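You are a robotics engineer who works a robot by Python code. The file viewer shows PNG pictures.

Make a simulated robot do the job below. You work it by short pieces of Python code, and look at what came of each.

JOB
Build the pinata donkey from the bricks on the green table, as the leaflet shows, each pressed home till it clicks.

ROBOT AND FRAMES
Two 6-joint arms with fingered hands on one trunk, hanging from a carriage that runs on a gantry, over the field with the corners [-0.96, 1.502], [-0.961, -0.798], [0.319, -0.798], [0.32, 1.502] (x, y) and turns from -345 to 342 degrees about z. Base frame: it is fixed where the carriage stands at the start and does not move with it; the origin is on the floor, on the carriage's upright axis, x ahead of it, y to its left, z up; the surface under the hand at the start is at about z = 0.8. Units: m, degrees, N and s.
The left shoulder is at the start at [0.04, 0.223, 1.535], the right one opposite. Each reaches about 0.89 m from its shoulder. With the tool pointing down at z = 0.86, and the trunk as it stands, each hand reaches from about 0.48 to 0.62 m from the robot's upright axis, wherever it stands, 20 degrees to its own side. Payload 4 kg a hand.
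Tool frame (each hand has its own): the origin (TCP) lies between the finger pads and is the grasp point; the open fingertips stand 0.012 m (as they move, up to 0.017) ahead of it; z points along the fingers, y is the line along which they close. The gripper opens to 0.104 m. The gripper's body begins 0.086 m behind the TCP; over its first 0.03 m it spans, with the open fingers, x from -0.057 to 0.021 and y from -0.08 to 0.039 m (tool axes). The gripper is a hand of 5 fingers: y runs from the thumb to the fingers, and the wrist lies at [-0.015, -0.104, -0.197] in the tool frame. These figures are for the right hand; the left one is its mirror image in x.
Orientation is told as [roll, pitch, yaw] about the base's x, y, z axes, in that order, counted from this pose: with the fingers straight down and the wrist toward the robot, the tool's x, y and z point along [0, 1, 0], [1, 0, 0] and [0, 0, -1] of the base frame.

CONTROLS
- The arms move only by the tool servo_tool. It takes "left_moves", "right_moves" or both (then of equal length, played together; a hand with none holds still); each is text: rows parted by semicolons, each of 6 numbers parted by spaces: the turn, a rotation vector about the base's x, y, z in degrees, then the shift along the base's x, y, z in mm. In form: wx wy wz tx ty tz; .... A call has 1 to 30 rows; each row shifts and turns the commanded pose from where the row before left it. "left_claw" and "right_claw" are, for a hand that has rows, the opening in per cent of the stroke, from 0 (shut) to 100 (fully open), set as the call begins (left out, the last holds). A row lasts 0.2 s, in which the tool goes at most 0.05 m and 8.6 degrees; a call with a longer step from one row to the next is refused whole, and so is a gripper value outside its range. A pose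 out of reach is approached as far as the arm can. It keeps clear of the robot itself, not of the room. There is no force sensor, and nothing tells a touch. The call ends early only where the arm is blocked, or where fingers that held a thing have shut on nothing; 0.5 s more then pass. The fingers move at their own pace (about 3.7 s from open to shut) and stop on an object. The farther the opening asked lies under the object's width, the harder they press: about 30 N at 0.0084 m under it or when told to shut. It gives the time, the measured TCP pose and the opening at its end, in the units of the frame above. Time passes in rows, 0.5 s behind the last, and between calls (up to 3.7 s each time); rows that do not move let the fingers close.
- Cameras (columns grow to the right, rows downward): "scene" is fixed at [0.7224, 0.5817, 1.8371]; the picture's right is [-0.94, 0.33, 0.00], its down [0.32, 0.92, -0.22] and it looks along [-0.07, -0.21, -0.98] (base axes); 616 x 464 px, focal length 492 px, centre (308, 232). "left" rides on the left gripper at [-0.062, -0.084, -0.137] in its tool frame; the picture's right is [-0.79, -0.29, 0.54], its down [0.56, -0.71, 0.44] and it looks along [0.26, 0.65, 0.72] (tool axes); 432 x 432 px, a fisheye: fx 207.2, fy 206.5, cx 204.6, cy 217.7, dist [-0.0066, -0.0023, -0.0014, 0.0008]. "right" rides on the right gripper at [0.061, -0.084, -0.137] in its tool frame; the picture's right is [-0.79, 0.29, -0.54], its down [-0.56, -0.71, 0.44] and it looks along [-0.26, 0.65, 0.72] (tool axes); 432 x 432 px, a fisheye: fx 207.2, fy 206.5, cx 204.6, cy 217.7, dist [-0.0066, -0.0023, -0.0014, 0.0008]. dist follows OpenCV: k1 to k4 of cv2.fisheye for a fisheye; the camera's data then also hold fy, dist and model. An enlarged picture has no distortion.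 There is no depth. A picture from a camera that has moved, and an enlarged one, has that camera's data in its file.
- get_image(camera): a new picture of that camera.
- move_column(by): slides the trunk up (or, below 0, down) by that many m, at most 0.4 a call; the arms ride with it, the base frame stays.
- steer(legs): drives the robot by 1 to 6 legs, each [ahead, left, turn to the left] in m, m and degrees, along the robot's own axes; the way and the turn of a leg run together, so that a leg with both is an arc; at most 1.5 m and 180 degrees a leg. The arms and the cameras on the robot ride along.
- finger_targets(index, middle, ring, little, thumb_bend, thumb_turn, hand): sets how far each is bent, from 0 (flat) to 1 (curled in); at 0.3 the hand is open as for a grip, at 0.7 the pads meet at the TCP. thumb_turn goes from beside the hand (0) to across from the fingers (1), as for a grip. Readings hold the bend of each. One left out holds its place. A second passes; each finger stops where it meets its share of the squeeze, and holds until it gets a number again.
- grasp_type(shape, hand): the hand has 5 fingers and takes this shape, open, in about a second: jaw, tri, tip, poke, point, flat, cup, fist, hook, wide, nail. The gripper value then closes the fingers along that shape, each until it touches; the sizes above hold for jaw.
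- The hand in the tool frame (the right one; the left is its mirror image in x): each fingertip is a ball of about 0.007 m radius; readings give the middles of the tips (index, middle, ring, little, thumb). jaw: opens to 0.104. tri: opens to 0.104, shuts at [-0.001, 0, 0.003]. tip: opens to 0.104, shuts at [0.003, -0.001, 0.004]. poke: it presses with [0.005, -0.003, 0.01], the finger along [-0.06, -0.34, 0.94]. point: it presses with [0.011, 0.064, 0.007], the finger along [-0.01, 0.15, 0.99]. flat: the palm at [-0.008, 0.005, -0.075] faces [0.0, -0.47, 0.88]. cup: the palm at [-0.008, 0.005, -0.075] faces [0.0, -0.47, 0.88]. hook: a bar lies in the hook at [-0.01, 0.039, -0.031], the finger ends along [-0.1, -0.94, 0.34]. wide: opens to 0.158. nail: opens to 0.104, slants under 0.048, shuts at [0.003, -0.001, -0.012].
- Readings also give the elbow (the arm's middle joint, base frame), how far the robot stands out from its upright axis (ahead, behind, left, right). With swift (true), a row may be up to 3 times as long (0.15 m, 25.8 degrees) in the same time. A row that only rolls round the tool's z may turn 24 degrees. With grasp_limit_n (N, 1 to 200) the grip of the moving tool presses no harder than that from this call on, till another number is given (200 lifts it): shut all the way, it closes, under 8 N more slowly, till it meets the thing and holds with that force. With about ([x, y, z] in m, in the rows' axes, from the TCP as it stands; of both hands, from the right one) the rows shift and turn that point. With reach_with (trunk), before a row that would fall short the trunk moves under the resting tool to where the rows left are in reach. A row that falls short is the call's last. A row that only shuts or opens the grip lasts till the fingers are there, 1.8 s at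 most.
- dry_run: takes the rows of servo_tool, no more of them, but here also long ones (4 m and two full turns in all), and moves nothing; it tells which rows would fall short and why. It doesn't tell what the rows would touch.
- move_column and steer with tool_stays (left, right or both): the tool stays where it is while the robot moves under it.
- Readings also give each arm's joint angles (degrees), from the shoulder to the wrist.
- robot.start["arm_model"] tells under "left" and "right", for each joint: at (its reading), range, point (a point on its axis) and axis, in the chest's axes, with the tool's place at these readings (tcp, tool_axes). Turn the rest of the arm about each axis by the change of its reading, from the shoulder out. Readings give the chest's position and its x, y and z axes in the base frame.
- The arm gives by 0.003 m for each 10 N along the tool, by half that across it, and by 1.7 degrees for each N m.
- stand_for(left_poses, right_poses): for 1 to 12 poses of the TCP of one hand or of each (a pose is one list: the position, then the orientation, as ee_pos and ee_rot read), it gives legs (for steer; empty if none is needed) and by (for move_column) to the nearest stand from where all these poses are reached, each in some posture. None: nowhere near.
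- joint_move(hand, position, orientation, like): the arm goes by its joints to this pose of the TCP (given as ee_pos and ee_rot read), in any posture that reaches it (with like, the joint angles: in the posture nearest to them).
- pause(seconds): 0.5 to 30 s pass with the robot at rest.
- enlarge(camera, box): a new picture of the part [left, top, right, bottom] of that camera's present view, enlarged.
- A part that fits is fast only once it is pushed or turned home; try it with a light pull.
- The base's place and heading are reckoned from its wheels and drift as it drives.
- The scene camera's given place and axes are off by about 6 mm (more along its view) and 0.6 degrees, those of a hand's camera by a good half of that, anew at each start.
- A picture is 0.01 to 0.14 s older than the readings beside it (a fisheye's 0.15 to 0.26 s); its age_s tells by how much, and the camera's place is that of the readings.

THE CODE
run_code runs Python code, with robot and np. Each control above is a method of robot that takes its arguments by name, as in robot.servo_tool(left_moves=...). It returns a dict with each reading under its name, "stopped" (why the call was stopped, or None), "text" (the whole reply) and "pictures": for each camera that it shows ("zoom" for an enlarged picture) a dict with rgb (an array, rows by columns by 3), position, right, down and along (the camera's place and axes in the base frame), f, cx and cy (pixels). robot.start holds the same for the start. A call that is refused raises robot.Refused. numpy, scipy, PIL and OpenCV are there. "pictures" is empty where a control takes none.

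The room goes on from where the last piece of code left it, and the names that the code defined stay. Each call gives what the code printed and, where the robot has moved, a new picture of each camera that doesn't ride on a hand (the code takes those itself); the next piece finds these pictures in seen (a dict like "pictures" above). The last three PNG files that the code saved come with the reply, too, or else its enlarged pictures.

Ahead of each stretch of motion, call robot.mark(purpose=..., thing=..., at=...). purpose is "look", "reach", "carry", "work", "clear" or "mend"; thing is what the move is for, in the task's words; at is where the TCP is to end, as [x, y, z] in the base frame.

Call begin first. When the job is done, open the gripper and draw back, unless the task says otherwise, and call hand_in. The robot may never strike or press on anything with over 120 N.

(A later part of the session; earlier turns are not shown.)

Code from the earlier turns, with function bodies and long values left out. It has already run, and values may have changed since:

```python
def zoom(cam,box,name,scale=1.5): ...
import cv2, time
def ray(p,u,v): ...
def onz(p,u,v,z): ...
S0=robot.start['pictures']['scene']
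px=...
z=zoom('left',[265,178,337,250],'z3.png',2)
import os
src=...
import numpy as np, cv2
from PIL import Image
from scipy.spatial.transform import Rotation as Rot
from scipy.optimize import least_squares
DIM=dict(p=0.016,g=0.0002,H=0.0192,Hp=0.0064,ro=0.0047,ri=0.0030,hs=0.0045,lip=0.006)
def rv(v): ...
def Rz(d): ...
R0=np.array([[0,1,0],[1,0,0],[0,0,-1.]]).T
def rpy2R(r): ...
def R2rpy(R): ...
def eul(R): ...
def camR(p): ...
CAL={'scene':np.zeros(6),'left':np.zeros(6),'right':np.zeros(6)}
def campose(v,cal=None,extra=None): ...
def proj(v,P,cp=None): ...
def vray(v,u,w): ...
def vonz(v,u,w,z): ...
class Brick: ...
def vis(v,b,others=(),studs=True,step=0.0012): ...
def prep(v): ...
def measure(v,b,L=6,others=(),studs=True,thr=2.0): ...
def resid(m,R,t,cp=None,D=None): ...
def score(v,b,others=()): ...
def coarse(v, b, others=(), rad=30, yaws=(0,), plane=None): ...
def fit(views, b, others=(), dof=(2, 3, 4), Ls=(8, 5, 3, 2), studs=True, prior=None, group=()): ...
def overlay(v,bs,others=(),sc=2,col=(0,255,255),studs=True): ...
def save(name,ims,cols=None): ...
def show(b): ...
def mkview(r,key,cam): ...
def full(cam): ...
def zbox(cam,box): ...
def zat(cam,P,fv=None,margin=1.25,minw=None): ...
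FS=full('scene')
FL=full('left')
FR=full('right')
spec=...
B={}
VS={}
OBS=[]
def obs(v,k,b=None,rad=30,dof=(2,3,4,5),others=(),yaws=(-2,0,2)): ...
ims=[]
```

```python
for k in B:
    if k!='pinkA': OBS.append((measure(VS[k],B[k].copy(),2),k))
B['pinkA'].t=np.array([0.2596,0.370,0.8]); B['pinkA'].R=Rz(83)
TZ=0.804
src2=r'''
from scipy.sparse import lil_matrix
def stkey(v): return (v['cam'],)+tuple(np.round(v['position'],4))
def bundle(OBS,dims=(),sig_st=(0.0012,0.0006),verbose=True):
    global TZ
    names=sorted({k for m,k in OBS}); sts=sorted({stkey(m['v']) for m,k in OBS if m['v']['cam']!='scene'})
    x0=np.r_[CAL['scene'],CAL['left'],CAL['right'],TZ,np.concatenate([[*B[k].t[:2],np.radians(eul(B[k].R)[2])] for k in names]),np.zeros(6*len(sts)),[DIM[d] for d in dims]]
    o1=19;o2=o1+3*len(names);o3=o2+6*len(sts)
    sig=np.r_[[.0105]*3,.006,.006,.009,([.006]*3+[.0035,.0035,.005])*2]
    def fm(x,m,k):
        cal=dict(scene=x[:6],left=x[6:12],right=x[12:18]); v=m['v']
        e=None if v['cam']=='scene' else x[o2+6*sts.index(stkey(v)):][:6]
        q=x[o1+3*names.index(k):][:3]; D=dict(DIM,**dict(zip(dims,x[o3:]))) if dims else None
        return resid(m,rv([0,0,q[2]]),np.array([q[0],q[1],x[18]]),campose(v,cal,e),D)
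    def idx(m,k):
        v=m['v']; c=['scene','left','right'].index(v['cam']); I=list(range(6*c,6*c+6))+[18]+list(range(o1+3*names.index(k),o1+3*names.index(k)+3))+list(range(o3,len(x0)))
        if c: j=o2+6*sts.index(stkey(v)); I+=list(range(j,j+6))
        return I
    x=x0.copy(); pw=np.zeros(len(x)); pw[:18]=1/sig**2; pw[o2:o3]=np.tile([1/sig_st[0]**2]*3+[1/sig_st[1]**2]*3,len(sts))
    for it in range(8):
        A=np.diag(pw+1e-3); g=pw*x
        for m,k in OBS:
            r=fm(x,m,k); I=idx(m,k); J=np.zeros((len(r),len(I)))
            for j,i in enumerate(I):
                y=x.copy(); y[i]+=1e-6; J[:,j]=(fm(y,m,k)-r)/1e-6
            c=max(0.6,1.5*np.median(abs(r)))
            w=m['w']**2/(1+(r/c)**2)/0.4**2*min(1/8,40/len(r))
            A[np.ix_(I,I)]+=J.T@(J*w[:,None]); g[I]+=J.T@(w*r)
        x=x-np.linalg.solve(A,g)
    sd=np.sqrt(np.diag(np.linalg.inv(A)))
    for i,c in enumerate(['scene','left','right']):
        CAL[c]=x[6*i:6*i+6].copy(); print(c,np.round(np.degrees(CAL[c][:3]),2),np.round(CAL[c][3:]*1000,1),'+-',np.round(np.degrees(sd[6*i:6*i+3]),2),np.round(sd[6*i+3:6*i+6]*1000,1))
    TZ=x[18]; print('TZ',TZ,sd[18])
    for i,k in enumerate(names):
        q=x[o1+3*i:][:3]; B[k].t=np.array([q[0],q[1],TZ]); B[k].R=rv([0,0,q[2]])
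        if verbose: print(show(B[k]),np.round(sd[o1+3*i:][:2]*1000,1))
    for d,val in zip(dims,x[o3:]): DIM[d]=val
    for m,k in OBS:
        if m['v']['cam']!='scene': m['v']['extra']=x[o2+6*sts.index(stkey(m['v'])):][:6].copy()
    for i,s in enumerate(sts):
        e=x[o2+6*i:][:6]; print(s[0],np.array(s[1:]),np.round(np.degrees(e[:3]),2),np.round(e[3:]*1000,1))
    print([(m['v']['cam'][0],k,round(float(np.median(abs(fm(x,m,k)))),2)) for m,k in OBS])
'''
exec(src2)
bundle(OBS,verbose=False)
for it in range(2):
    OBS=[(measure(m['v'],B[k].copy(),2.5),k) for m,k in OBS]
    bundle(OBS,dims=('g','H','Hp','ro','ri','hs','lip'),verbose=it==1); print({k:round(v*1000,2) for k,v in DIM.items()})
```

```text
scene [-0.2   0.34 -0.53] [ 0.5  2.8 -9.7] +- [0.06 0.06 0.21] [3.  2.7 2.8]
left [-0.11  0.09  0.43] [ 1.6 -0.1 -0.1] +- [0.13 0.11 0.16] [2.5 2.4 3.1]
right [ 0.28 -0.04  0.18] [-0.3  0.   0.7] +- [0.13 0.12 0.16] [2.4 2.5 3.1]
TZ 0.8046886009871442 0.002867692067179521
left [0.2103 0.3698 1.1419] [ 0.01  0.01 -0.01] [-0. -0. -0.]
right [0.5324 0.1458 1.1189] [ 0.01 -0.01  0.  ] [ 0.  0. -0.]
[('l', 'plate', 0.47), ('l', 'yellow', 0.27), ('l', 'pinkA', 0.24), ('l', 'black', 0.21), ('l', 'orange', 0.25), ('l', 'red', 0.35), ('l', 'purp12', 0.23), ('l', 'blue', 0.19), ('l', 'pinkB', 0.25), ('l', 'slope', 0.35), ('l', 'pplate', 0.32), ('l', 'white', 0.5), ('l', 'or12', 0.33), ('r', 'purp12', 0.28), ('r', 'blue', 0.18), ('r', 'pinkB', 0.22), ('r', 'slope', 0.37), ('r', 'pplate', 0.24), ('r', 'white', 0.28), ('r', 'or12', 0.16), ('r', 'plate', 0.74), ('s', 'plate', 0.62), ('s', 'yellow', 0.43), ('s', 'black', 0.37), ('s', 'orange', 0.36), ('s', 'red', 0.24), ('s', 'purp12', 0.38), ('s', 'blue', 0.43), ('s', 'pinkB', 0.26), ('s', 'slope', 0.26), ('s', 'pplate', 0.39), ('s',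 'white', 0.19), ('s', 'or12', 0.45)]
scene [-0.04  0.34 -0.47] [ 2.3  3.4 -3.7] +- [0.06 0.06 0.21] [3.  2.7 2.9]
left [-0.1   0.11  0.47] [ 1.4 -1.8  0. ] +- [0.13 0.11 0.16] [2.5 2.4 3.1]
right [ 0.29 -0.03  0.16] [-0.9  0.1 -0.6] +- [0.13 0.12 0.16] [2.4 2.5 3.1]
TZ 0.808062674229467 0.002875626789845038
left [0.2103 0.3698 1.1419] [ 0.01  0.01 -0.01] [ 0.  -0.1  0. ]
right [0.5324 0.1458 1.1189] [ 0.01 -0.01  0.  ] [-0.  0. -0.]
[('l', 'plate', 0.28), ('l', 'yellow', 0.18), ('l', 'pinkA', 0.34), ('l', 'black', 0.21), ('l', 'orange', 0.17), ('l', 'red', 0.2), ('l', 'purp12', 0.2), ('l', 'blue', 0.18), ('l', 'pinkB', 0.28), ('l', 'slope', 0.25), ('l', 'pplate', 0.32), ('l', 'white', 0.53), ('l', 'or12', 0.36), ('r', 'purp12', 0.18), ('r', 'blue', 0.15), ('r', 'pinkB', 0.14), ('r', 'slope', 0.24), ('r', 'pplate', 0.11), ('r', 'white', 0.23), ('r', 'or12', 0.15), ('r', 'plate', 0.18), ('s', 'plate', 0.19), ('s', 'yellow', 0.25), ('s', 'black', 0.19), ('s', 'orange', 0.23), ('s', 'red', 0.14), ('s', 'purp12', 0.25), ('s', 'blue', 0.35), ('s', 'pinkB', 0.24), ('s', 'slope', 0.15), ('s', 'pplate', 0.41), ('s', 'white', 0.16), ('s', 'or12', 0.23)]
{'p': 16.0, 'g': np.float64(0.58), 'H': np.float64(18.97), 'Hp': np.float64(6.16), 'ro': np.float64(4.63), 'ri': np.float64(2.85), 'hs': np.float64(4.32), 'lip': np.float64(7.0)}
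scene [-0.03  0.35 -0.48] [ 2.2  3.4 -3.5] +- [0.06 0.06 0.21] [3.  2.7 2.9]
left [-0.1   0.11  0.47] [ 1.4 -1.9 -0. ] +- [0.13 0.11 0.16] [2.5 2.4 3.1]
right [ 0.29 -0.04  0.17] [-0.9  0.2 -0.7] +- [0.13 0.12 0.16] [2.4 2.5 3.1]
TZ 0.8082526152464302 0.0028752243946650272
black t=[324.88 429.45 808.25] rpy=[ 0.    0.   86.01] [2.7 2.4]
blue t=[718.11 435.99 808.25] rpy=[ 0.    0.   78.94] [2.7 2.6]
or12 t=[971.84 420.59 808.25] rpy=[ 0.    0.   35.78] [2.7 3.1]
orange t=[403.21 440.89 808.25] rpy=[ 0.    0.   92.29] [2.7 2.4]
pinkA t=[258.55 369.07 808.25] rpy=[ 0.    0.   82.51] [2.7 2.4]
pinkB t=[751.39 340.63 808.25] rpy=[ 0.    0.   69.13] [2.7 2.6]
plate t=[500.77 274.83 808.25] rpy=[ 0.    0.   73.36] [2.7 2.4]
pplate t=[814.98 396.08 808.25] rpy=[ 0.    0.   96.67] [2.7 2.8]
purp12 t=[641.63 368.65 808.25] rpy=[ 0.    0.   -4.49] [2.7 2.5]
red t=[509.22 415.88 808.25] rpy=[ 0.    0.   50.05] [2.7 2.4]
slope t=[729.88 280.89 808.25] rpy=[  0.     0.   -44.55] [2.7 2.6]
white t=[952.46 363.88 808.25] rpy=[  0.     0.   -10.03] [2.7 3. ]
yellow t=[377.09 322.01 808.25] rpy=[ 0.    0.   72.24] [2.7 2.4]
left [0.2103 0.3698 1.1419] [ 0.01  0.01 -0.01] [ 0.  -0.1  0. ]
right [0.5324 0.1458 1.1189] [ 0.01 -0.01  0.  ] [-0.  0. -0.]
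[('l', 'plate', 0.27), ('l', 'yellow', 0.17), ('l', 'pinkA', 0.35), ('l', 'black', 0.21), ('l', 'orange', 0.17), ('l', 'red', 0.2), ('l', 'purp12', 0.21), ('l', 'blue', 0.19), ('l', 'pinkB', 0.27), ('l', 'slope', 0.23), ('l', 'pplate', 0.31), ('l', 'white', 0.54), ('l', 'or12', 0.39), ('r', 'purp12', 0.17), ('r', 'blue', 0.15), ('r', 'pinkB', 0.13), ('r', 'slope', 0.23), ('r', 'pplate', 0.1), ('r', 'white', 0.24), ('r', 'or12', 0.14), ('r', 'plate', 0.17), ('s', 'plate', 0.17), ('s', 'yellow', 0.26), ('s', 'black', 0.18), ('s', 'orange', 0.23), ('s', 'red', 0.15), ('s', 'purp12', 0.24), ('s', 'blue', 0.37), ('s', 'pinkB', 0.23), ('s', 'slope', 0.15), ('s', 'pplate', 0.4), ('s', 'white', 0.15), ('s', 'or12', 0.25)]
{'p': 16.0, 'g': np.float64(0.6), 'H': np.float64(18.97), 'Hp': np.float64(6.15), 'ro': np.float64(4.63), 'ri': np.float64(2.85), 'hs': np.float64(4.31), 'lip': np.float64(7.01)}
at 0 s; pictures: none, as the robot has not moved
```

```python
AM=robot.start['arm_model']
def fk(h,q,pts=False):
    a=AM[h]; R=np.eye(3); t=np.zeros(3); P=[];A=[]
    for i in range(7):
        p=np.array(a['point'][i]); ax=np.array(a['axis'][i]); P.append(R@p+t); A.append(R@ax)
        if i==2: continue
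        Q=rv(ax/np.linalg.norm(ax)*np.radians(q[i]-a['at'][i])); t=t+R@(p-Q@p); R=R@Q
    T=R@np.array(a['tcp'])+t; RR=R@np.array(a['tool_axes']).T
    return (T,RR,np.array(P),np.array(A)) if pts else (T,RR)
def ik(h,p,R,q0,it=40):
    q=np.array(q0,float); rg=np.array(AM[h]['range'])
    for _ in range(it):
        T,RR,P,A=fk(h,q,True); e=np.r_[p-T,0.3*Rot.from_matrix(R@RR.T).as_rotvec()]
        if np.linalg.norm(e)<2e-4: break
        J=np.r_[np.cross(A,T-P).T,0.3*A.T]; dq=np.degrees(np.linalg.solve(J.T@J+1e-5*np.eye(7),J.T@e)); dq*=min(1,20/max(abs(dq).max(),1e-9))
        q=np.clip(q+dq,rg[:,0],rg[:,1])
    T,RR,P,A=fk(h,q,True); J=np.r_[np.cross(A,T-P).T,0.3*A.T]
    return q,np.linalg.norm(e),np.linalg.svd(J,compute_uv=False)[5],np.delete(np.minimum(q-rg[:,0],rg[:,1]-q),2).min()
t0=time.time()
for cz in (1.535,1.42):
  for yaw in (-45,0,45):
    print('chest z',cz,'yaw',yaw,' rows x, cols y=-0.3..0.7 (left hand)')
    for x in np.arange(0.1,0.85,0.1):
        s=''
        for y in np.arange(-0.3,0.71,0.1):
            q,e,sv,mg=ik('left',np.array([x,y,0.82-cz]),rpy2R([0,0,yaw]),AM['left']['at'],25)
            s+=(' %2d/%3d'%(mg,sv*1000) if e<1e-3 else '    .  ')
        print('%.1f'%x,s)
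print(time.time()-t0)
```

```text
chest z 1.535 yaw -45  rows x, cols y=-0.3..0.7 (left hand)
0.1     .      .      .      .    9/ 89 23/ 79 24/ 62 27/ 54 37/ 58    .      .  
0.2     .      .      .      .    9/104 25/ 95 36/ 78 39/ 66 50/ 54    .      .  
0.3     .      .      .      .   10/109 24/102 38/ 88 49/ 72 36/ 29    .      .  
0.4     .      .      .    2/ 91 12/102 24/ 95 35/ 79 44/ 47    .      .      .  
0.5     .      .      .      .   14/ 43 24/ 41    .      .      .      .      .  
0.6     .      .      .      .      .      .      .      .      .      .      .  
0.7     .      .      .      .      .      .      .      .      .      .      .  
0.8     .      .      .      .      .      .      .      .      .      .      .  
chest z 1.535 yaw 0  rows x, cols y=-0.3..0.7 (left hand)
0.1     .      .      .      .      .      .   20/ 19 21/ 21 26/ 17 19/ 39    .  
0.2     .      .      .    0/ 31  8/ 10 13/ 30 27/ 49 32/ 43 36/ 27 42/ 31    .  
0.3     .      .      .      .    3/ 22 13/ 50 26/ 67 39/ 59 51/ 41 19/  0    .  
0.4     .      .      .    0/ 31  5/ 31 14/ 54 26/ 70 37/ 62 45/ 38    .      .  
0.5     .      .      .      .    9/ 17 16/ 37 25/ 57 31/ 31    .      .      .  
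0.6     .      .      .      .      .      .      .      .      .      .      .  
0.7     .      .      .      .      .      .      .      .      .      .      .  
0.8     .      .      .      .      .      .      .      .      .      .      .  
chest z 1.535 yaw 45  rows x, cols y=-0.3..0.7 (left hand)
0.1     .      .      .      .    1/ 74 11/ 58 22/ 47 23/ 37 25/ 24    .      .  
0.2     .      .      .      .    0/ 71  9/ 60 20/ 53 33/ 47 37/ 32    .   26/  4
0.3     .      .      .      .    0/ 73  9/ 66 20/ 63 31/ 59 41/ 48 39/ 26    .  
0.4     .      .      .      .    2/ 65 10/ 67 20/ 64 30/ 59 39/ 43    .      .  
0.5     .      .      .      .      .   13/ 34 21/ 37 15/ 19    .      .      .  
0.6     .      .      .      .      .      .      .      .      .      .      .  
0.7     .      .      .      .      .      .      .      .      .      .      .  
0.8     .      .      .      .      .      .      .      .      .      .      .  
chest z 1.42 yaw -45  rows x, cols y=-0.3..0.7 (left hand)
0.1     .      .      .      .    0/113 11/100  7/ 72  4/ 24    .      .      .  
0.2     .      .      .      .    0/119 24/108 23/ 91 21/ 57 24/ 54 39/ 60    .  
0.3     .      .      .      .    3/127 24/118 36/106 40/ 85 45/ 77 50/ 49    .  
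0.4     .      .      .      .    7/136 24/129 40/118 54/100 54/ 74    .      .  
0.5     .      .      .      .   10/133 23/125 36/107 47/ 78    .      .      .  
0.6     .      .      .    4/ 35 13/ 64 23/ 62 31/ 30    .      .      .      .  
0.7     .      .      .      .      .      .      .      .      .      .      .  
0.8     .      .      .      .      .      .      .      .      .      .      .  
chest z 1.42 yaw 0  rows x, cols y=-0.3..0.7 (left hand)
0.1     .      .      .      .      .    6/ 83  6/ 62    .      .    7/ 21 29/ 38
0.2     .      .      .      .      .    6/109 20/114 17/ 73 16/ 31 23/ 45 30/ 51
0.3     .      .      .      .      .    8/113 29/122 34/103 34/ 64 39/ 40 42/ 35
0.4     .      .      .      .      .   11/113 28/123 44/110 54/ 81 63/ 58    .  
0.5     .      .      .      .    1/ 86 13/108 26/119 39/107 50/ 78 26/ 15    .  
0.6     .      .      .      .    6/ 64 15/ 86 26/ 96 36/ 67    .      .      .  
0.7     .      .      .      .      .      .      .      .      .      .      .  
0.8     .      .      .      .      .      .      .      .      .      .      .  
chest z 1.42 yaw 45  rows x, cols y=-0.3..0.7 (left hand)
0.1     .      .      .      .      .    0/ 45  9/ 54  8/ 60  5/ 50  5/ 27    .  
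0.2     .      .      .      .      .      .   15/ 80 23/ 90 21/ 81 21/ 55 29/ 30
0.3     .      .      .      .      .      .   16/ 99 34/109 38/108 40/ 87 49/ 56
0.4     .      .      .      .      .    3/ 97 17/107 31/115 45/116 55/ 98 42/ 52
0.5     .      .      .      .      .    7/ 98 18/104 30/107 40/103 40/ 68    .  
0.6     .      .      .      .    3/ 28 10/ 61 19/ 67 28/ 57    .      .      .  
0.7     .      .      .      .      .      .      .      .      .      .      .  
0.8     .      .      .      .      .      .      .      .      .      .      .  
2.603006601333618
at 0 s; pictures: none, as the robot has not moved
```

```python
bl=vonz(FS,242,138,0.81); br=vonz(FS,420,94,0.81); print(bl,br,np.linalg.norm(bl-br))
o,d=vray(FS,204,3.5); e=(br-bl)/np.linalg.norm(br-bl); s=((bl-o)@e)/(d@e); tl=o+s*d; print('top-left',tl,np.linalg.norm(tl-bl))
for zz in (0.9,0.95,1.0,1.05): q=vonz(FS,204,3.5,zz); print(q,np.linalg.norm(q-bl))
LV=0.0192
TG=dict(pinkA=(32,0,0),pinkB=(-32,0,0),yellow=(0,1,0),blue=(16,2,0),orange=(-32,2,0),pplate=(16,3,0),or12=(40,3,0),red=(-32,3,0),white=(-40,4,0),slope=(-48,5,180),purp12=(-24,5,0))
def target(k,pl=None):
    pl=pl or B['plate']; x,l,y=TG[k]; b=B[k].copy(); b.t=pl.t+pl.R@np.array([x/1000,0,0.0064+l*LV]); b.R=pl.R@Rz(y); return b
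def pathq(k,yp,ypl,st,q0=None,n=4):
    bx,by,hd,cz=st; Rb=Rz(hd); c=np.array([bx,by,cz]); q=AM['left']['at'] if q0 is None else q0; out=[]
    A=target(k).t+[0,0,0.02]; Bp=B[k].t+[0,0,0.018]
    for u in np.linspace(0,1,n):
        p=A+(Bp-A)*u+[0,0,0.05*(0<u<1)]; R=rpy2R([0,0,ypl+(yp-ypl)*u])
        q,e,sv,mg=ik('left',Rb.T@(p-c),Rb.T@R,q,15)
        if e>1e-3: return -1
        out.append(min(mg/15,sv/0.06))
    return min(out)
t0=time.time()
G2=dict(pinkB=[(-21,-16.6)],yellow=[(-18,-16.6)],orange=[(2,-16.6)],blue=[(-11,-16.6)])
G3=dict(or12=[(-54,-16.6)],white=[(80,-16.6),(-100,-16.6),(-10,73.4),(-10,-106.6)],purp12=[(85.5,-16.6),(-94.5,-16.6)],slope=[(45.5,-16.6)],red=[(-40,-16.6)],pplate=[(6.7,-16.6)])
def ev(G,st):
    r={}
    for k,o in G.items():
        r[k]=[round(pathq(k,a,b,st),2) for a,b in o]
        if max(r[k])<0.1: return -1,r
    return min(max(v) for v in r.values()),r
res=[]
for cz in (1.44,1.40,1.36):
  for by in (0.0,0.1,0.2,0.3):
    for hd in (0,-15,-30,-45):
        st=(0.31,by,hd,cz); res.append((*ev(G3,st),st))
res.sort(key=lambda x:-x[0])
for r in res[:8]: print(r[0],r[2],{k:[float(x) for x in v] for k,v in r[1].items()})
print(time.time()-t0)
```

```text
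[0.7089 0.1157 0.81  ] [0.2896 0.1429 0.81  ] 0.4201442436143645
top-left [0.7016 0.0029 1.116 ] 0.32618257795173766
[ 0.6956 -0.1712  0.9   ] 0.30096171614754397
[ 0.697  -0.1309  0.95  ] 0.2837979141789021
[ 0.6984 -0.0906  1.    ] 0.2806378823915657
[ 0.6998 -0.0503  1.05  ] 0.2919367215840706
-1 (0.31, 0.0, 0, 1.44) {'or12': [-1.0]}
-1 (0.31, 0.0, -15, 1.44) {'or12': [-1.0]}
-1 (0.31, 0.0, -30, 1.44) {'or12': [-1.0]}
-1 (0.31, 0.0, -45, 1.44) {'or12': [-1.0]}
-1 (0.31, 0.1, 0, 1.44) {'or12': [-1.0]}
-1 (0.31, 0.1, -15, 1.44) {'or12': [-1.0]}
-1 (0.31, 0.1, -30, 1.44) {'or12': [-1.0]}
-1 (0.31, 0.1, -45, 1.44) {'or12': [-1.0]}
0.23443913459777832
at 0 s; pictures: none, as the robot has not moved
```

```python
def qual(p,yaw,st,h='left',q0=None):
    bx,by,hd,cz=st; Rb=Rz(hd)
    q,e,sv,mg=ik(h,Rb.T@(np.array(p)-[bx,by,cz]),Rb.T@rpy2R([0,0,yaw]),AM['left']['at'] if q0 is None else q0,25)
    return (-round(float(e),3) if e>1e-3 else round(float(min(mg/15,sv/0.06)),2)),q
t0=time.time()
for cz in (1.42,1.34,1.26):
  for name,p,yaw in (('or12',B['or12'].t+[0,0,.018],-54),('white80',B['white'].t+[0,0,.018],80),('white-100',B['white'].t+[0,0,.018],-100),('white-10',B['white'].t+[0,0,.018],-10),('place',target('white').t+[0,0,.02],-16.6)):
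    print(cz,name)
    for by in (0.0,0.1,0.2,0.3,0.45,0.6):
        print('  ',by,[qual(p,yaw,(0.315,by,hd,cz))[0] for hd in (15,0,-15,-30,-45,-60,-75,-90)])
print(time.time()-t0)
```

```text
1.42 or12
   0.0 [-0.135, -0.103, -0.091, -0.073, -0.131, -0.116, -0.153, -0.486]
   0.1 [-0.108, -0.058, -0.025, 0.67, 0.76, 0.32, -0.043, -0.397]
   0.2 [-0.096, -0.041, 0.66, 1.15, 0.81, 0.72, 0.42, -0.316]
   0.3 [-0.097, -0.038, 0.92, 1.42, 1.08, 0.26, 0.14, -0.278]
   0.45 [-0.184, -0.065, 0.17, 1.48, 1.58, 1.09, -0.009, -0.244]
   0.6 [-0.365, -0.165, -0.063, 0.1, 1.5, 1.57, 1.13, -0.016]
1.42 white80
   0.0 [-0.416, -0.045, 0.62, 1.34, 1.41, 1.27, 0.17, -0.35]
   0.1 [-0.444, -0.091, 0.67, 1.47, 1.62, 1.39, 0.37, -0.078]
   0.2 [-0.48, -0.359, -0.259, 1.33, 1.62, 1.56, 0.75, -0.031]
   0.3 [-0.497, -0.378, -0.041, 0.81, 1.54, 1.18, 1.09, -0.003]
   0.45 [-0.568, -0.527, -0.115, -0.052, 0.09, 1.24, 0.92, 0.48]
   0.6 [-0.793, -0.62, -0.254, -0.142, -0.084, -0.037, 0.41, 1.01]
1.42 white-100
   0.0 [-0.162, -0.114, -0.09, -0.12, -0.104, -0.378, -0.154, -0.191]
   0.1 [-0.145, -0.095, -0.064, -0.034, 0.04, -0.098, -0.066, -0.105]
   0.2 [-0.144, -0.083, -0.039, 0.34, 0.9, -0.105, 0.53, -0.029]
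   0.3 [-0.16, -0.089, -0.036, 0.59, 1.15, 1.11, 0.86, 0.6]
   0.45 [-0.248, -0.132, -0.064, -0.012, 1.11, 1.28, 0.98, 0.8]
   0.6 [-0.427, -0.245, -0.134, -0.068, -0.022, 1.0, 1.13, 0.78]
1.42 white-10
   0.0 [-0.057, 0.44, 1.22, 0.97, 0.36, -0.403, -0.822, -0.948]
   0.1 [-0.034, 1.08, 1.65, 1.46, 0.85, -0.124, -0.211, -0.815]
   0.2 [-0.029, 0.97, 1.84, 1.85, 1.51, 0.8, -0.016, -0.633]
   0.3 [-0.075, 0.42, 1.17, 1.87, 1.9, 1.54, 0.57, -0.082]
   0.45 [-0.383, -0.205, 0.43, 1.13, 1.81, 2.01, 1.89, 0.62]
   0.6 [-0.486, -0.484, -0.237, -0.151, 1.07, 1.71, 2.05, 1.94]
1.42 place
   0.0 [0.61, 0.49, -0.022, -0.191, -0.388, -0.553, -0.722, -0.732]
   0.1 [-0.159, -0.096, -0.062, -0.077, -0.181, -0.331, -0.62, -0.725]
   0.2 [-0.634, -0.404, -0.296, -0.249, -0.239, -0.244, -0.28, -0.538]
   0.3 [-1.083, -0.982, -0.786, -0.584, -0.458, -0.398, -0.2, -0.207]
   0.45 [-0.959, -0.9, -0.821, -0.727, -0.386, -0.328, -0.272, -0.212]
   0.6 [-1.022, -0.944, -0.825, -0.525, -0.45, -0.343, -0.226, -0.111]
1.34 or12
   0.0 [-0.099, -0.063, -0.017, 0.57, 0.26, -0.156, -0.456, -1.01]
   0.1 [-0.066, -0.02, 1.06, 1.11, 0.59, -0.357, -0.361, -0.945]
   0.2 [-0.05, 0.6, 1.5, 1.46, 0.34, -0.114, -0.255, -0.878]
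   0.3 [-0.053, 0.8, 1.7, 1.82, 1.04, -0.098, -0.172, -0.68]
   0.45 [-0.178, -0.013, 1.1, 2.08, 1.92, 0.94, -0.219, -0.569]
   0.6 [-0.355, -0.16, -0.014, 1.16, 2.11, 1.95, 0.92, -0.343]
1.34 white80
   0.0 [-0.27, 0.57, 1.52, 1.66, 0.96, -0.343, -0.553, -0.715]
   0.1 [-0.048, 0.52, 1.56, 1.32, 1.2, -0.077, -0.469, -0.642]
   0.2 [-0.351, -0.104, 1.18, 1.19, 0.66, 0.91, -0.263, -0.519]
   0.3 [-0.244, -0.214, 0.64, 1.23, 0.55, 0.32, -0.049, -0.352]
   0.45 [-0.433, -0.393, -0.071, -0.116, 0.88, 0.18, 0.09, -0.082]
   0.6 [-0.723, -0.49, -0.231, -0.12, -0.048, 0.48, 0.23, 0.21]
1.34 white-100
   0.0 [-0.13, -0.092, -0.066, -0.032, -0.27, -0.078, -0.689, -0.581]
   0.1 [-0.111, -0.06, -0.014, 0.85, -0.284, 0.54, -0.602, -0.48]
   0.2 [-0.108, -0.045, 0.51, 1.23, 1.07, 0.49, -0.331, -0.389]
   0.3 [-0.116, -0.049, 0.56, 1.41, 1.38, -0.172, -0.223, -0.292]
   0.45 [-0.238, -0.092, -0.021, 1.18, 1.65, 1.37, 0.3, -0.148]
   0.6 [-0.426, -0.235, -0.092, -0.024, 1.12, 1.57, 1.22, 0.0]
1.34 white-10
   0.0 [-0.001, 1.54, 1.71, 1.0, -0.18, -0.618, -0.83, -1.023]
   0.1 [0.68, 1.62, 2.14, 1.68, 0.18, -0.612, -0.735, -0.895]
   0.2 [0.06, 0.87, 1.93, 2.21, 1.21, -0.304, -0.698, -0.848]
   0.3 [-0.114, 0.2, 1.09, 2.23, 2.04, 0.71, -0.509, -0.757]
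   0.45 [-0.301, -0.115, 0.17, 1.04, 2.14, 2.04, 0.84, -0.273]
   0.6 [-0.471, -0.368, -0.197, 0.37, 1.21, 2.2, 2.02, 0.83]
1.34 place
   0.0 [-0.043, -0.08, -0.058, -0.675, -0.656, -0.654, -0.749, -0.734]
   0.1 [-0.277, -0.173, -0.141, -0.137, -0.238, -0.376, -0.575, -0.611]
   0.2 [-1.039, -0.822, -0.443, -0.317, -0.326, -0.388, -0.515, -0.569]
   0.3 [-0.71, -0.913, -0.861, -0.852, -0.7, -0.516, -0.494, -0.607]
   0.45 [-0.897, -0.883, -0.859, -0.784, -0.656, -0.214, -0.363, -0.372]
   0.6 [-0.999, -0.987, -0.897, -0.45, -0.528, -0.457, -0.34, -0.192]
1.26 or12
   0.0 [-0.068, -0.026, 0.85, -0.106, -0.177, -0.312, -0.834, -0.974]
   0.1 [-0.033, 0.93, 1.43, 0.83, -0.143, -0.245, -0.385, -0.897]
   0.2 [-0.016, 1.38, 1.84, 1.29, -0.131, -0.193, -0.573, -0.773]
   0.3 [-0.012, 1.07, 2.1, 1.84, -0.016, -0.15, -0.519, -0.674]
   0.45 [-0.16, 0.11, 1.03, 2.31, 1.73, -0.066, -0.352, -0.541]
   0.6 [-0.36, -0.167, 0.17, 1.1, 2.37, 1.73, -0.057, -0.412]
1.26 white80
   0.0 [-0.011, 1.36, 1.37, 0.88, -0.092, -0.418, -0.697, -0.722]
   0.1 [-0.089, 0.83, 1.17, 0.46, 0.57, -0.242, -0.492, -0.586]
   0.2 [-0.22, 0.24, 1.13, 0.38, -0.018, -0.095, -0.348, -0.476]
   0.3 [-0.328, -0.055, 0.53, 0.46, -0.029, -0.022, -0.217, -0.396]
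   0.45 [-0.437, -0.259, -0.05, 0.69, 0.04, -0.072, -0.022, -0.216]
   0.6 [-0.642, -0.421, -0.229, -0.097, -0.022, 0.03, -0.075, 0.02]
1.26 white-100
   0.0 [-0.106, -0.064, -0.018, -0.229, 0.36, -0.335, -0.469, -0.596]
   0.1 [-0.084, -0.029, 0.85, 1.09, 0.12, -0.248, -0.365, -0.504]
   0.2 [-0.078, -0.015, 0.91, 1.41, 0.2, -0.129, -0.291, -0.413]
   0.3 [-0.084, -0.019, 1.11, 1.4, 1.07, -0.106, -0.214, -0.295]
   0.45 [-0.227, -0.06, 0.77, 1.46, 1.79, 0.7, -0.122, -0.182]
   0.6 [-0.415, -0.205, -0.058, 0.68, 1.64, 1.73, 0.32, -0.13]
1.26 white-10
   0.0 [1.27, 1.99, 1.83, -0.057, -0.201, -0.637, -0.81, -0.972]
   0.1 [0.57, 1.63, 2.21, 0.96, -0.118, -0.609, -0.763, -0.88]
   0.2 [-0.029, 0.77, 2.0, 1.75, -0.122, -0.474, -0.683, -0.828]
   0.3 [-0.176, 0.01, 1.02, 2.18, 1.23, -0.187, -0.508, -0.718]
   0.45 [-0.406, -0.182, -0.007, 0.95, 2.21, 1.29, -0.155, -0.565]
   0.6 [-0.679, -0.32, -0.126, 0.19, 1.15, 2.27, 1.34, -0.164]
1.26 place
   0.0 [-0.15, -0.269, -0.39, -0.546, -0.651, -0.667, -0.616, -0.662]
   0.1 [-0.411, -0.279, -0.246, -0.211, -0.271, -0.402, -0.625, -0.826]
   0.2 [-1.036, -0.957, -0.622, -0.371, -0.366, -0.42, -0.508, -0.744]
   0.3 [-0.435, -0.504, -0.953, -0.79, -0.771, -0.679, -0.559, -0.566]
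   0.45 [-0.871, -0.846, -0.837, -0.807, -0.751, -0.3, -0.244, -0.377]
   0.6 [-0.964, -0.955, -0.933, -0.55, -0.402, -0.533, -0.471, -0.323]
3.5444538593292236
at 0 s; pictures: none, as the robot has not moved
```

```python
# fast FK/IK
def rod(ax,a):
    x,y,z=ax; c=np.cos(a); s=np.sin(a); C=1-c
    return np.array([[c+x*x*C,x*y*C-z*s,x*z*C+y*s],[y*x*C+z*s,c+y*y*C,y*z*C-x*s],[z*x*C-y*s,z*y*C+x*s,c+z*z*C]])
AMn={h:dict(p=np.array(a['point']),ax=np.array([np.array(x)/max(np.linalg.norm(x),1e-9) for x in a['axis']]),at=np.array(a['at']),tcp=np.array(a['tcp']),R=np.array(a['tool_axes']).T) for h,a in AM.items()}
def fk(h,q,pts=False):
    a=AMn[h]; R=np.eye(3); t=np.zeros(3); P=np.zeros((7,3));A=np.zeros((7,3)); dq=np.radians(np.array(q)-a['at'])
    for i in range(7):
        p=a['p'][i]; P[i]=R@p+t; A[i]=R@a['ax'][i]
        if i==2: continue
        Q=rod(a['ax'][i],dq[i]); t=t+R@(p-Q@p); R=R@Q
    T=R@a['tcp']+t; RR=R@a['R']
    return (T,RR,P,A) if pts else (T,RR)
QR0=[10,15,0,80,0,-30,0]
def stand_eval(st,items,h='right',verbose=False):
    out=[]
    for name,p,yaw in items:
        v,q=qual(p,yaw,st,h,QR0); out.append(v)
        if verbose: print('  %-10s %6.1f'%(name,yaw),v,np.round(q))
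    return out
def pk(k,yaw): return (k,B[k].t+[0,0,.018],yaw)
def pc(k,yaw=-16.6): return ('@'+k,target(k).t+[0,0,.03],yaw)
from scipy.optimize import minimize
def opt(items,x0s,h='right'):
    best=None
    for x0 in x0s:
        f=lambda x:-min(stand_eval((min(x[0],0.31),x[1],x[2]*200,x[3]),items,h))+max(0,x[0]-0.31)
        s=minimize(f,x0,method='Nelder-Mead',options=dict(maxfev=120,initial_simplex=np.r_[[x0],np.array(x0)+np.diag([-.04,.05,.06,-.04])]))
        if best is None or s.fun<best.fun: best=s
    x=best.x; st=(min(x[0],0.31),x[1],x[2]*200,x[3]); print(np.round(st,3),-best.fun); stand_eval(st,items,h,True); return st
t0=time.time()
I1=[pk('pinkB',-21),pk('yellow',-18),pk('blue',-11),pk('orange',2),pk('pplate',6.7),pc('pinkB'),pc('pplate')]
s1=opt(I1,[[0.18,0.68,0,1.40]])
s1a=opt([pk('pinkA',-7.5)]+I1[:4]+I1[5:],[[0.12,0.72,0,1.38],[0.25,0.85,-0.1,1.38]])
I2=[pk('or12',-54),pc('or12'),pk('red',-40),pc('white'),pk('slope',45.5),pk('white',80)]
s2=opt(I2,[[0.31,0.68,0,1.36],[0.31,0.75,-0.03,1.33]])
print(time.time()-t0)
```

```text
[ 0.17   0.708 -2.144  1.38 ] 1.22
  pinkB       -21.0 1.85 [ 20.   5.   0.  64.  -9. -49.  22.]
  yellow      -18.0 1.23 [-48.  22.   0. 116. -11. -36.  44.]
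  blue        -11.0 1.23 [ 12.  -4.   0.  77. -12. -53.  12.]
  orange        2.0 1.4 [-41.  -1.   0. 123.   3. -46.  -7.]
  pplate        6.7 1.22 [ 35.   3.   0.  46.  12. -44. -16.]
  @pinkB      -16.6 1.76 [-30.  36.   0. 108.   9. -43.  37.]
  @pplate     -16.6 1.4 [-28.  33.   0. 121.   7. -57.  37.]
[ 0.093  0.691 -4.969  1.358] 0.92
  pinkA        -7.5 0.92 [-52.  10.   0. 127.  -2. -38.  14.]
  pinkB       -21.0 0.93 [ 40.  -1.   0.  35. -16. -40.  25.]
  yellow      -18.0 1.74 [-30.  13.   0. 118.  -3. -52.  24.]
  blue        -11.0 0.97 [ 29.  -8.   0.  55. -16. -48.  15.]
  orange        2.0 0.92 [-25.  -9.   0. 120.  -0. -58. -14.]
  @pinkB      -16.6 2.12 [-10.  24.   0. 104.  11. -57.  20.]
  @pplate     -16.6 1.86 [ -6.  17.   0. 114.   6. -71.  19.]
[ 0.268  0.667 -1.395  1.363] -0.088
  or12        -54.0 -0.035 [ 64.  -9.   0.   2. -55. -40. 100.]
  @or12       -16.6 0.58 [-46.  23.   0. 135.  -6. -57.  38.]
  red         -40.0 0.02 [-38. -23.   0. 117. -41. -46.  40.]
  @white      -16.6 -0.082 [-61.  58.   0. 130. -19. -37.  85.]
  slope        45.5 1.91 [  6.  28.   0.  87.  57. -69. -53.]
  white        80.0 -0.088 [ 50.   9.   0.  33.  41. -84. -94.]
6.903292655944824
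at 0 s; pictures: none, as the robot has not moved
```

```python
RD=dict(robot.start)
def tool(h,rd=None):
    rd=rd or RD; return np.array(rd[h+'_ee_pos']),rpy2R(rd[h+'_ee_rot'])
def tips(h,rd=None):
    rd=rd or RD; p,R=tool(h,rd); return np.array(rd[h+'_fingertips'])@R.T+p
def drawballs(im,v,P,sc,r=0.007,col=(255,255,0)):
    C=campose(v)[1]
    for c in P:
        d=c-C; d/=np.linalg.norm(d); a=np.cross(d,[0.3,0.5,0.1]); a/=np.linalg.norm(a); b=np.cross(d,a); th=np.linspace(0,2*np.pi,40)
        for p in proj(v,np.r_[c+r*(np.cos(th)[:,None]*a+np.sin(th)[:,None]*b),[c]]):
            if abs(p).max()<5000: cv2.circle(im,(int(p[0]*sc),int(p[1]*sc)),1,col,-1)
    return im
def tipview(cam,P,sc=1.5,margin=1.2):
    Q=np.concatenate([P+d for d in np.r_[np.eye(3),-np.eye(3)]*0.012]); v=zat(cam,Q,margin=margin); return drawballs(overlay(v,[],sc=sc),v,P,sc)
save('o1.png',[tipview('scene',tips('left')),tipview('scene',tips('right'))])
save('o2.png',[tipview('left',tips('left')[:3]),tipview('left',tips('left')[4:]),tipview('right',tips('right')[:3]),tipview('right',tips('right')[4:])],2)
save('o3.png',[tipview('left',tips('right'),2)])
```

```text
at 0 s; pictures: o1.png, o2.png, o3.png
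```

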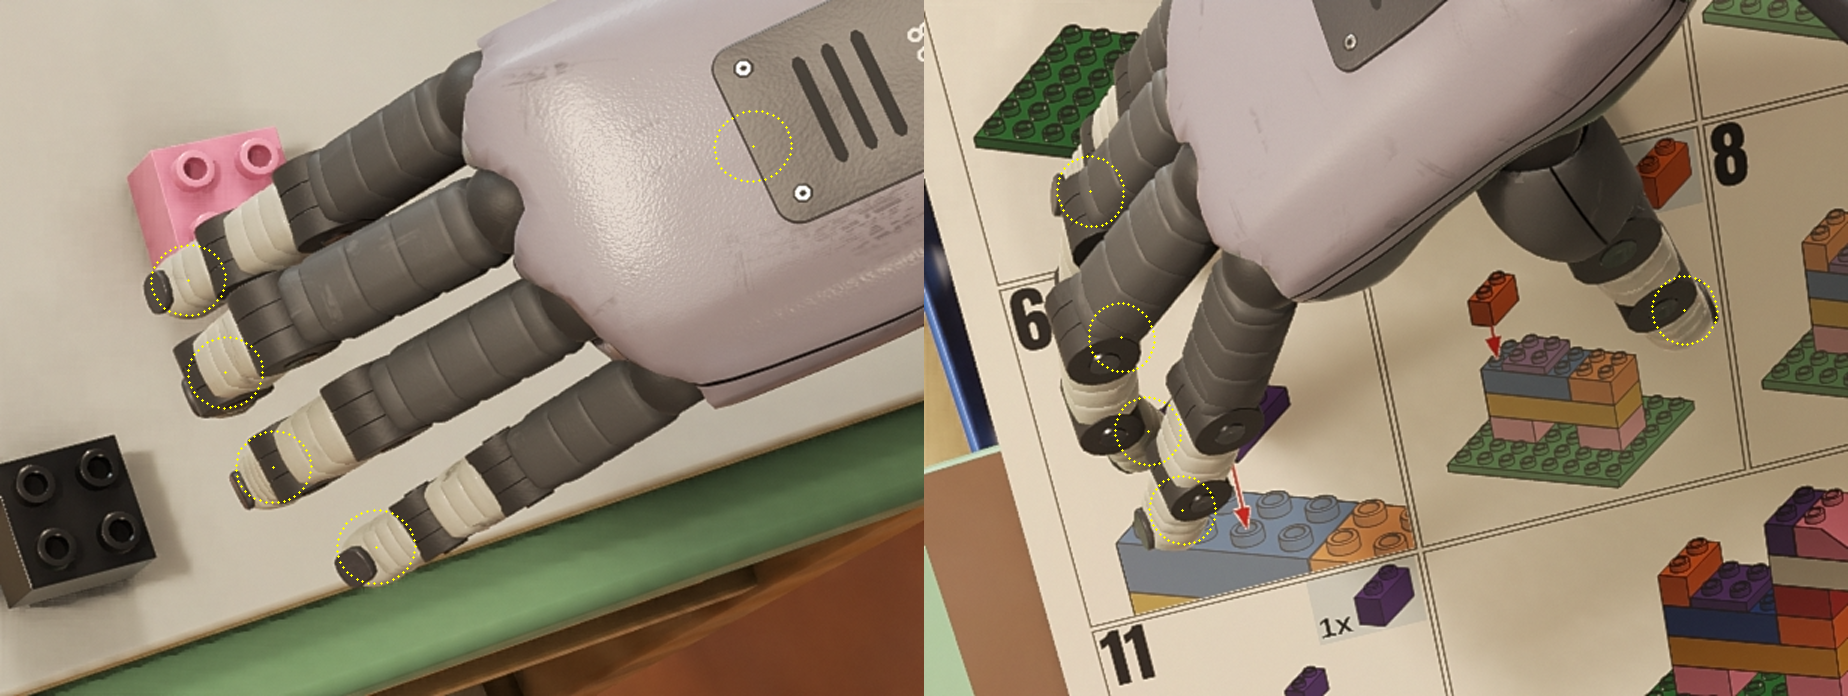

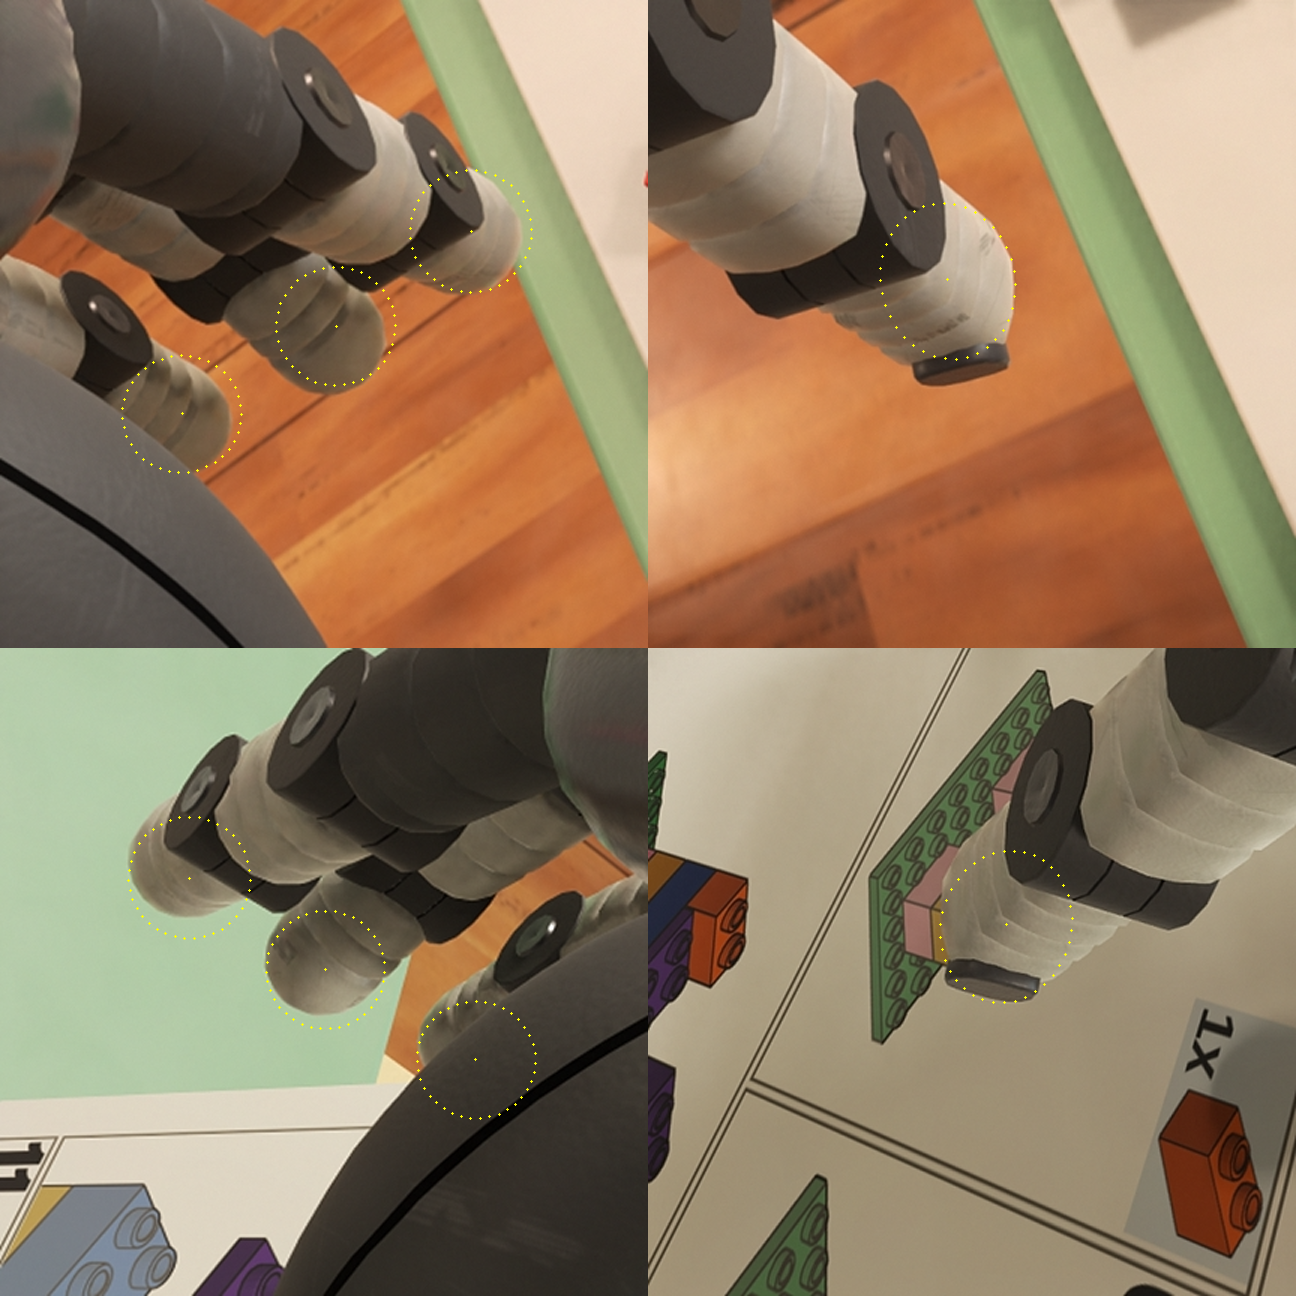

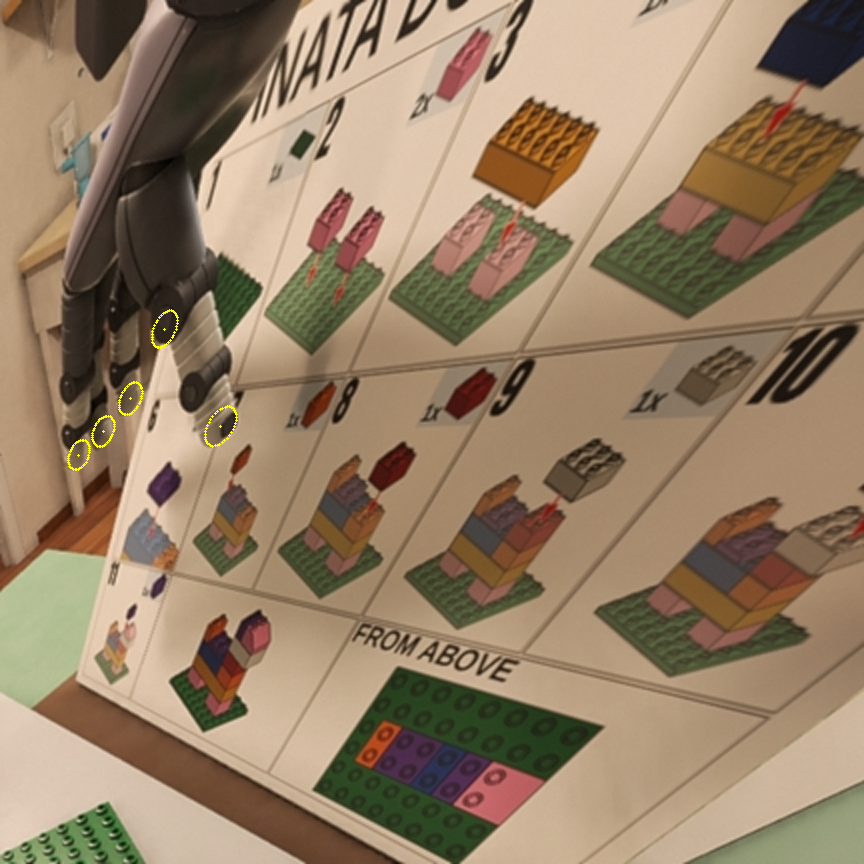

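```python
CMD={h:(np.array(robot.start[h+'_ee_pos']),rpy2R([0,0,0])) for h in ('left','right')}
def rep(r,h):
    global RD
    RD={k:v for k,v in r.items() if k not in('pictures','text')}
    p,R=tool(h); c=CMD[h]
    print('t=%.1f stop=%s pos=%s rot=%s w=%.4f | meas-cmd %s mm %s deg | q=%s'%(r['clock'],r['stopped'],r[h+'_ee_pos'],r[h+'_ee_rot'],r[h+'_gripper_width'],np.round((p-c[0])*1000,1),np.round(np.degrees(Rot.from_matrix(R@c[1].T).as_rotvec()),2),r[h+'_joint angles']))
    if r['stopped']: print(r['text'])
def rows_of(h,poses):
    p,R=CMD[h]; out=[]
    for q,Q in poses:
        out.append(np.r_[np.degrees(Rot.from_matrix(Q@R.T).as_rotvec()),(q-p)*1000]); p,R=q,Q
    return '; '.join(' '.join('%.3f'%x for x in r) for r in out)
def play(h,poses,claw=None,dry=False,**kw):
    a={h+'_moves':rows_of(h,poses)}
    if dry: return robot.dry_run(**a)['text']
    if claw is not None: a[h+'_claw']=claw
    r=robot.servo_tool(**a,**kw); CMD[h]=(poses[-1][0].copy(),poses[-1][1].copy()); rep(r,h); return r
def ease(u): return 0.5-0.5*np.cos(np.pi*np.asarray(u))
def curve(h,ctrl,R1=None,vmax=0.2,wmax=36,rot=(0.0,1.0),nmin=2,start=None):
    p0,R0_=start or CMD[h]; R1=R0_ if R1 is None else R1
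    C=np.array([p0]+[np.array(c,float) for c in ctrl]); u=np.linspace(0,1,400)[:,None,None]; X=np.repeat(C[None],400,0)
    while X.shape[1]>1: X=X[:,:-1]*(1-u)+X[:,1:]*u
    X=X[:,0]; s=np.r_[0,np.cumsum(np.linalg.norm(np.diff(X,axis=0),axis=1))]+np.arange(400)*1e-12; w=Rot.from_matrix(R1@R0_.T).as_rotvec()
    n=max(nmin,int(np.ceil(s[-1]*1.571/vmax/0.2)),int(np.ceil(np.degrees(np.linalg.norm(w))*1.571/wmax/0.2/(rot[1]-rot[0]))))
    out=[]
    for i in range(1,n+1):
        e=ease(i/n)*s[-1]; f=ease(np.clip((i/n-rot[0])/(rot[1]-rot[0]),0,1))
        out.append((np.array([np.interp(e,s,X[:,j]) for j in range(3)]),rv(w*f)@R0_))
    return out
UP=np.array([0,0,1.])
b=B['pinkA']; Rg=rpy2R([0,0,eul(b.R)[2]-90]); pg=b.t+UP*0.058
P=curve('left',[pg+UP*0.06,pg],Rg,vmax=0.16)
print(play('left',P+[(b.t+UP*0.02,Rg),(b.t+[0.1,-.03,0.08],Rg),(target('pinkA').t+UP*0.04,rpy2R([0,0,-16.6])),(target('pinkA').t+UP*0.005,rpy2R([0,0,-16.6]))],dry=True))
robot.mark(purpose='reach',thing='pink 2x2 brick (leg)',at=[float(x) for x in b.t+UP*0.021])
r=robot.grasp_type(shape='tri',hand='left'); rep(r,'left')
r=play('left',P,claw=50); print(r['text']); print(list(r['pictures']))
v=zat('left',b.corners(),margin=1.6); save('o1.png',[overlay(v,[b]),cv2.resize(full('left')['rgb'],None,fx=2,fy=2)])
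```

```text
every row is in reach
left fingertips at the last pose, as now bent (base frame): [[0.562, 0.278, 0.817], [0.569, 0.298, 0.816], [0.575, 0.318, 0.82], [0.578, 0.343, 0.838], [0.453, 0.322, 0.818]]
t=0.9 stop=None pos=[0.2947, 0.43, 1.0053] rot=[0.1, 0.0, 0.0] w=0.1040 | meas-cmd [0. 0. 0.] mm [0.1 0.  0. ] deg | q=[-41.2, 42.7, 0.0, 113.8, 14.6, -33.4, 29.8]
t=2.9 stop=None pos=[0.2573, 0.3675, 0.8671] rot=[0.0, 0.0, -7.3] w=0.0508 | meas-cmd [-1.3 -1.6  0.8] mm [0.   0.   0.19] deg | q=[-31.1, 18.4, 0.0, 94.0, 25.7, -26.1, -12.0]
clock: 2.9
left_ee_pos: [0.2573, 0.3675, 0.8671]
left_ee_rot: [0.0, 0.0, -7.3]
left_gripper_width: 0.0508
left_shape: tri
left_bend: [0.5, 0.5, 0.95, 0.96, 0.51, 1.0]
left_fingertips: [[-0.0081, 0.0334, 0.004], [0.0101, 0.0329, 0.0041], [0.0262, -0.0073, -0.0549], [0.0423, -0.0102, -0.062], [0.0005, -0.0339, 0.0026]]
left_joint angles: [-31.1, 18.4, 0.0, 94.0, 25.7, -26.1, -12.0]
left_elbow: [-0.1036, 0.3306, 1.2405]
right_ee_pos: [0.6153, 0.0842, 0.9804]
right_ee_rot: [0.0, 0.1, 0.1]
right_gripper_width: 0.1034
right_shape: jaw
right_bend: [0.3, 0.3, 0.3, 0.3, 0.3, 0.98]
right_fingertips: [[0.0107, 0.058, 0.0031], [-0.0098, 0.0594, 0.0036], [-0.0308, 0.0584, 0.0], [-0.055, 0.0554, -0.0176], [0.0004, -0.0594, 0.0029]]
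right_joint angles: [54.2, -22.3, 0.0, 5.6, 136.3, 31.7, -134.0]
right_elbow: [0.3138, -0.0933, 1.375]
left joints allow a turn about the tool's z of: [160.0, -180.0]
trunk travel left (down, up): [-0.788, 0.012]
robot x, y, heading: [0.0034, -0.0006, -0.1]
stands out: [0.693, 0.174, 0.437, 0.295]
chest position: [-0.0007, 0.0004, 1.5349]
chest axes: [[1.0, 0.0, 0.0], [0.0, 1.0, 0.0], [0.0, 0.0, 1.0]]
[]
at 3 s; pictures: scene, o1.png
```

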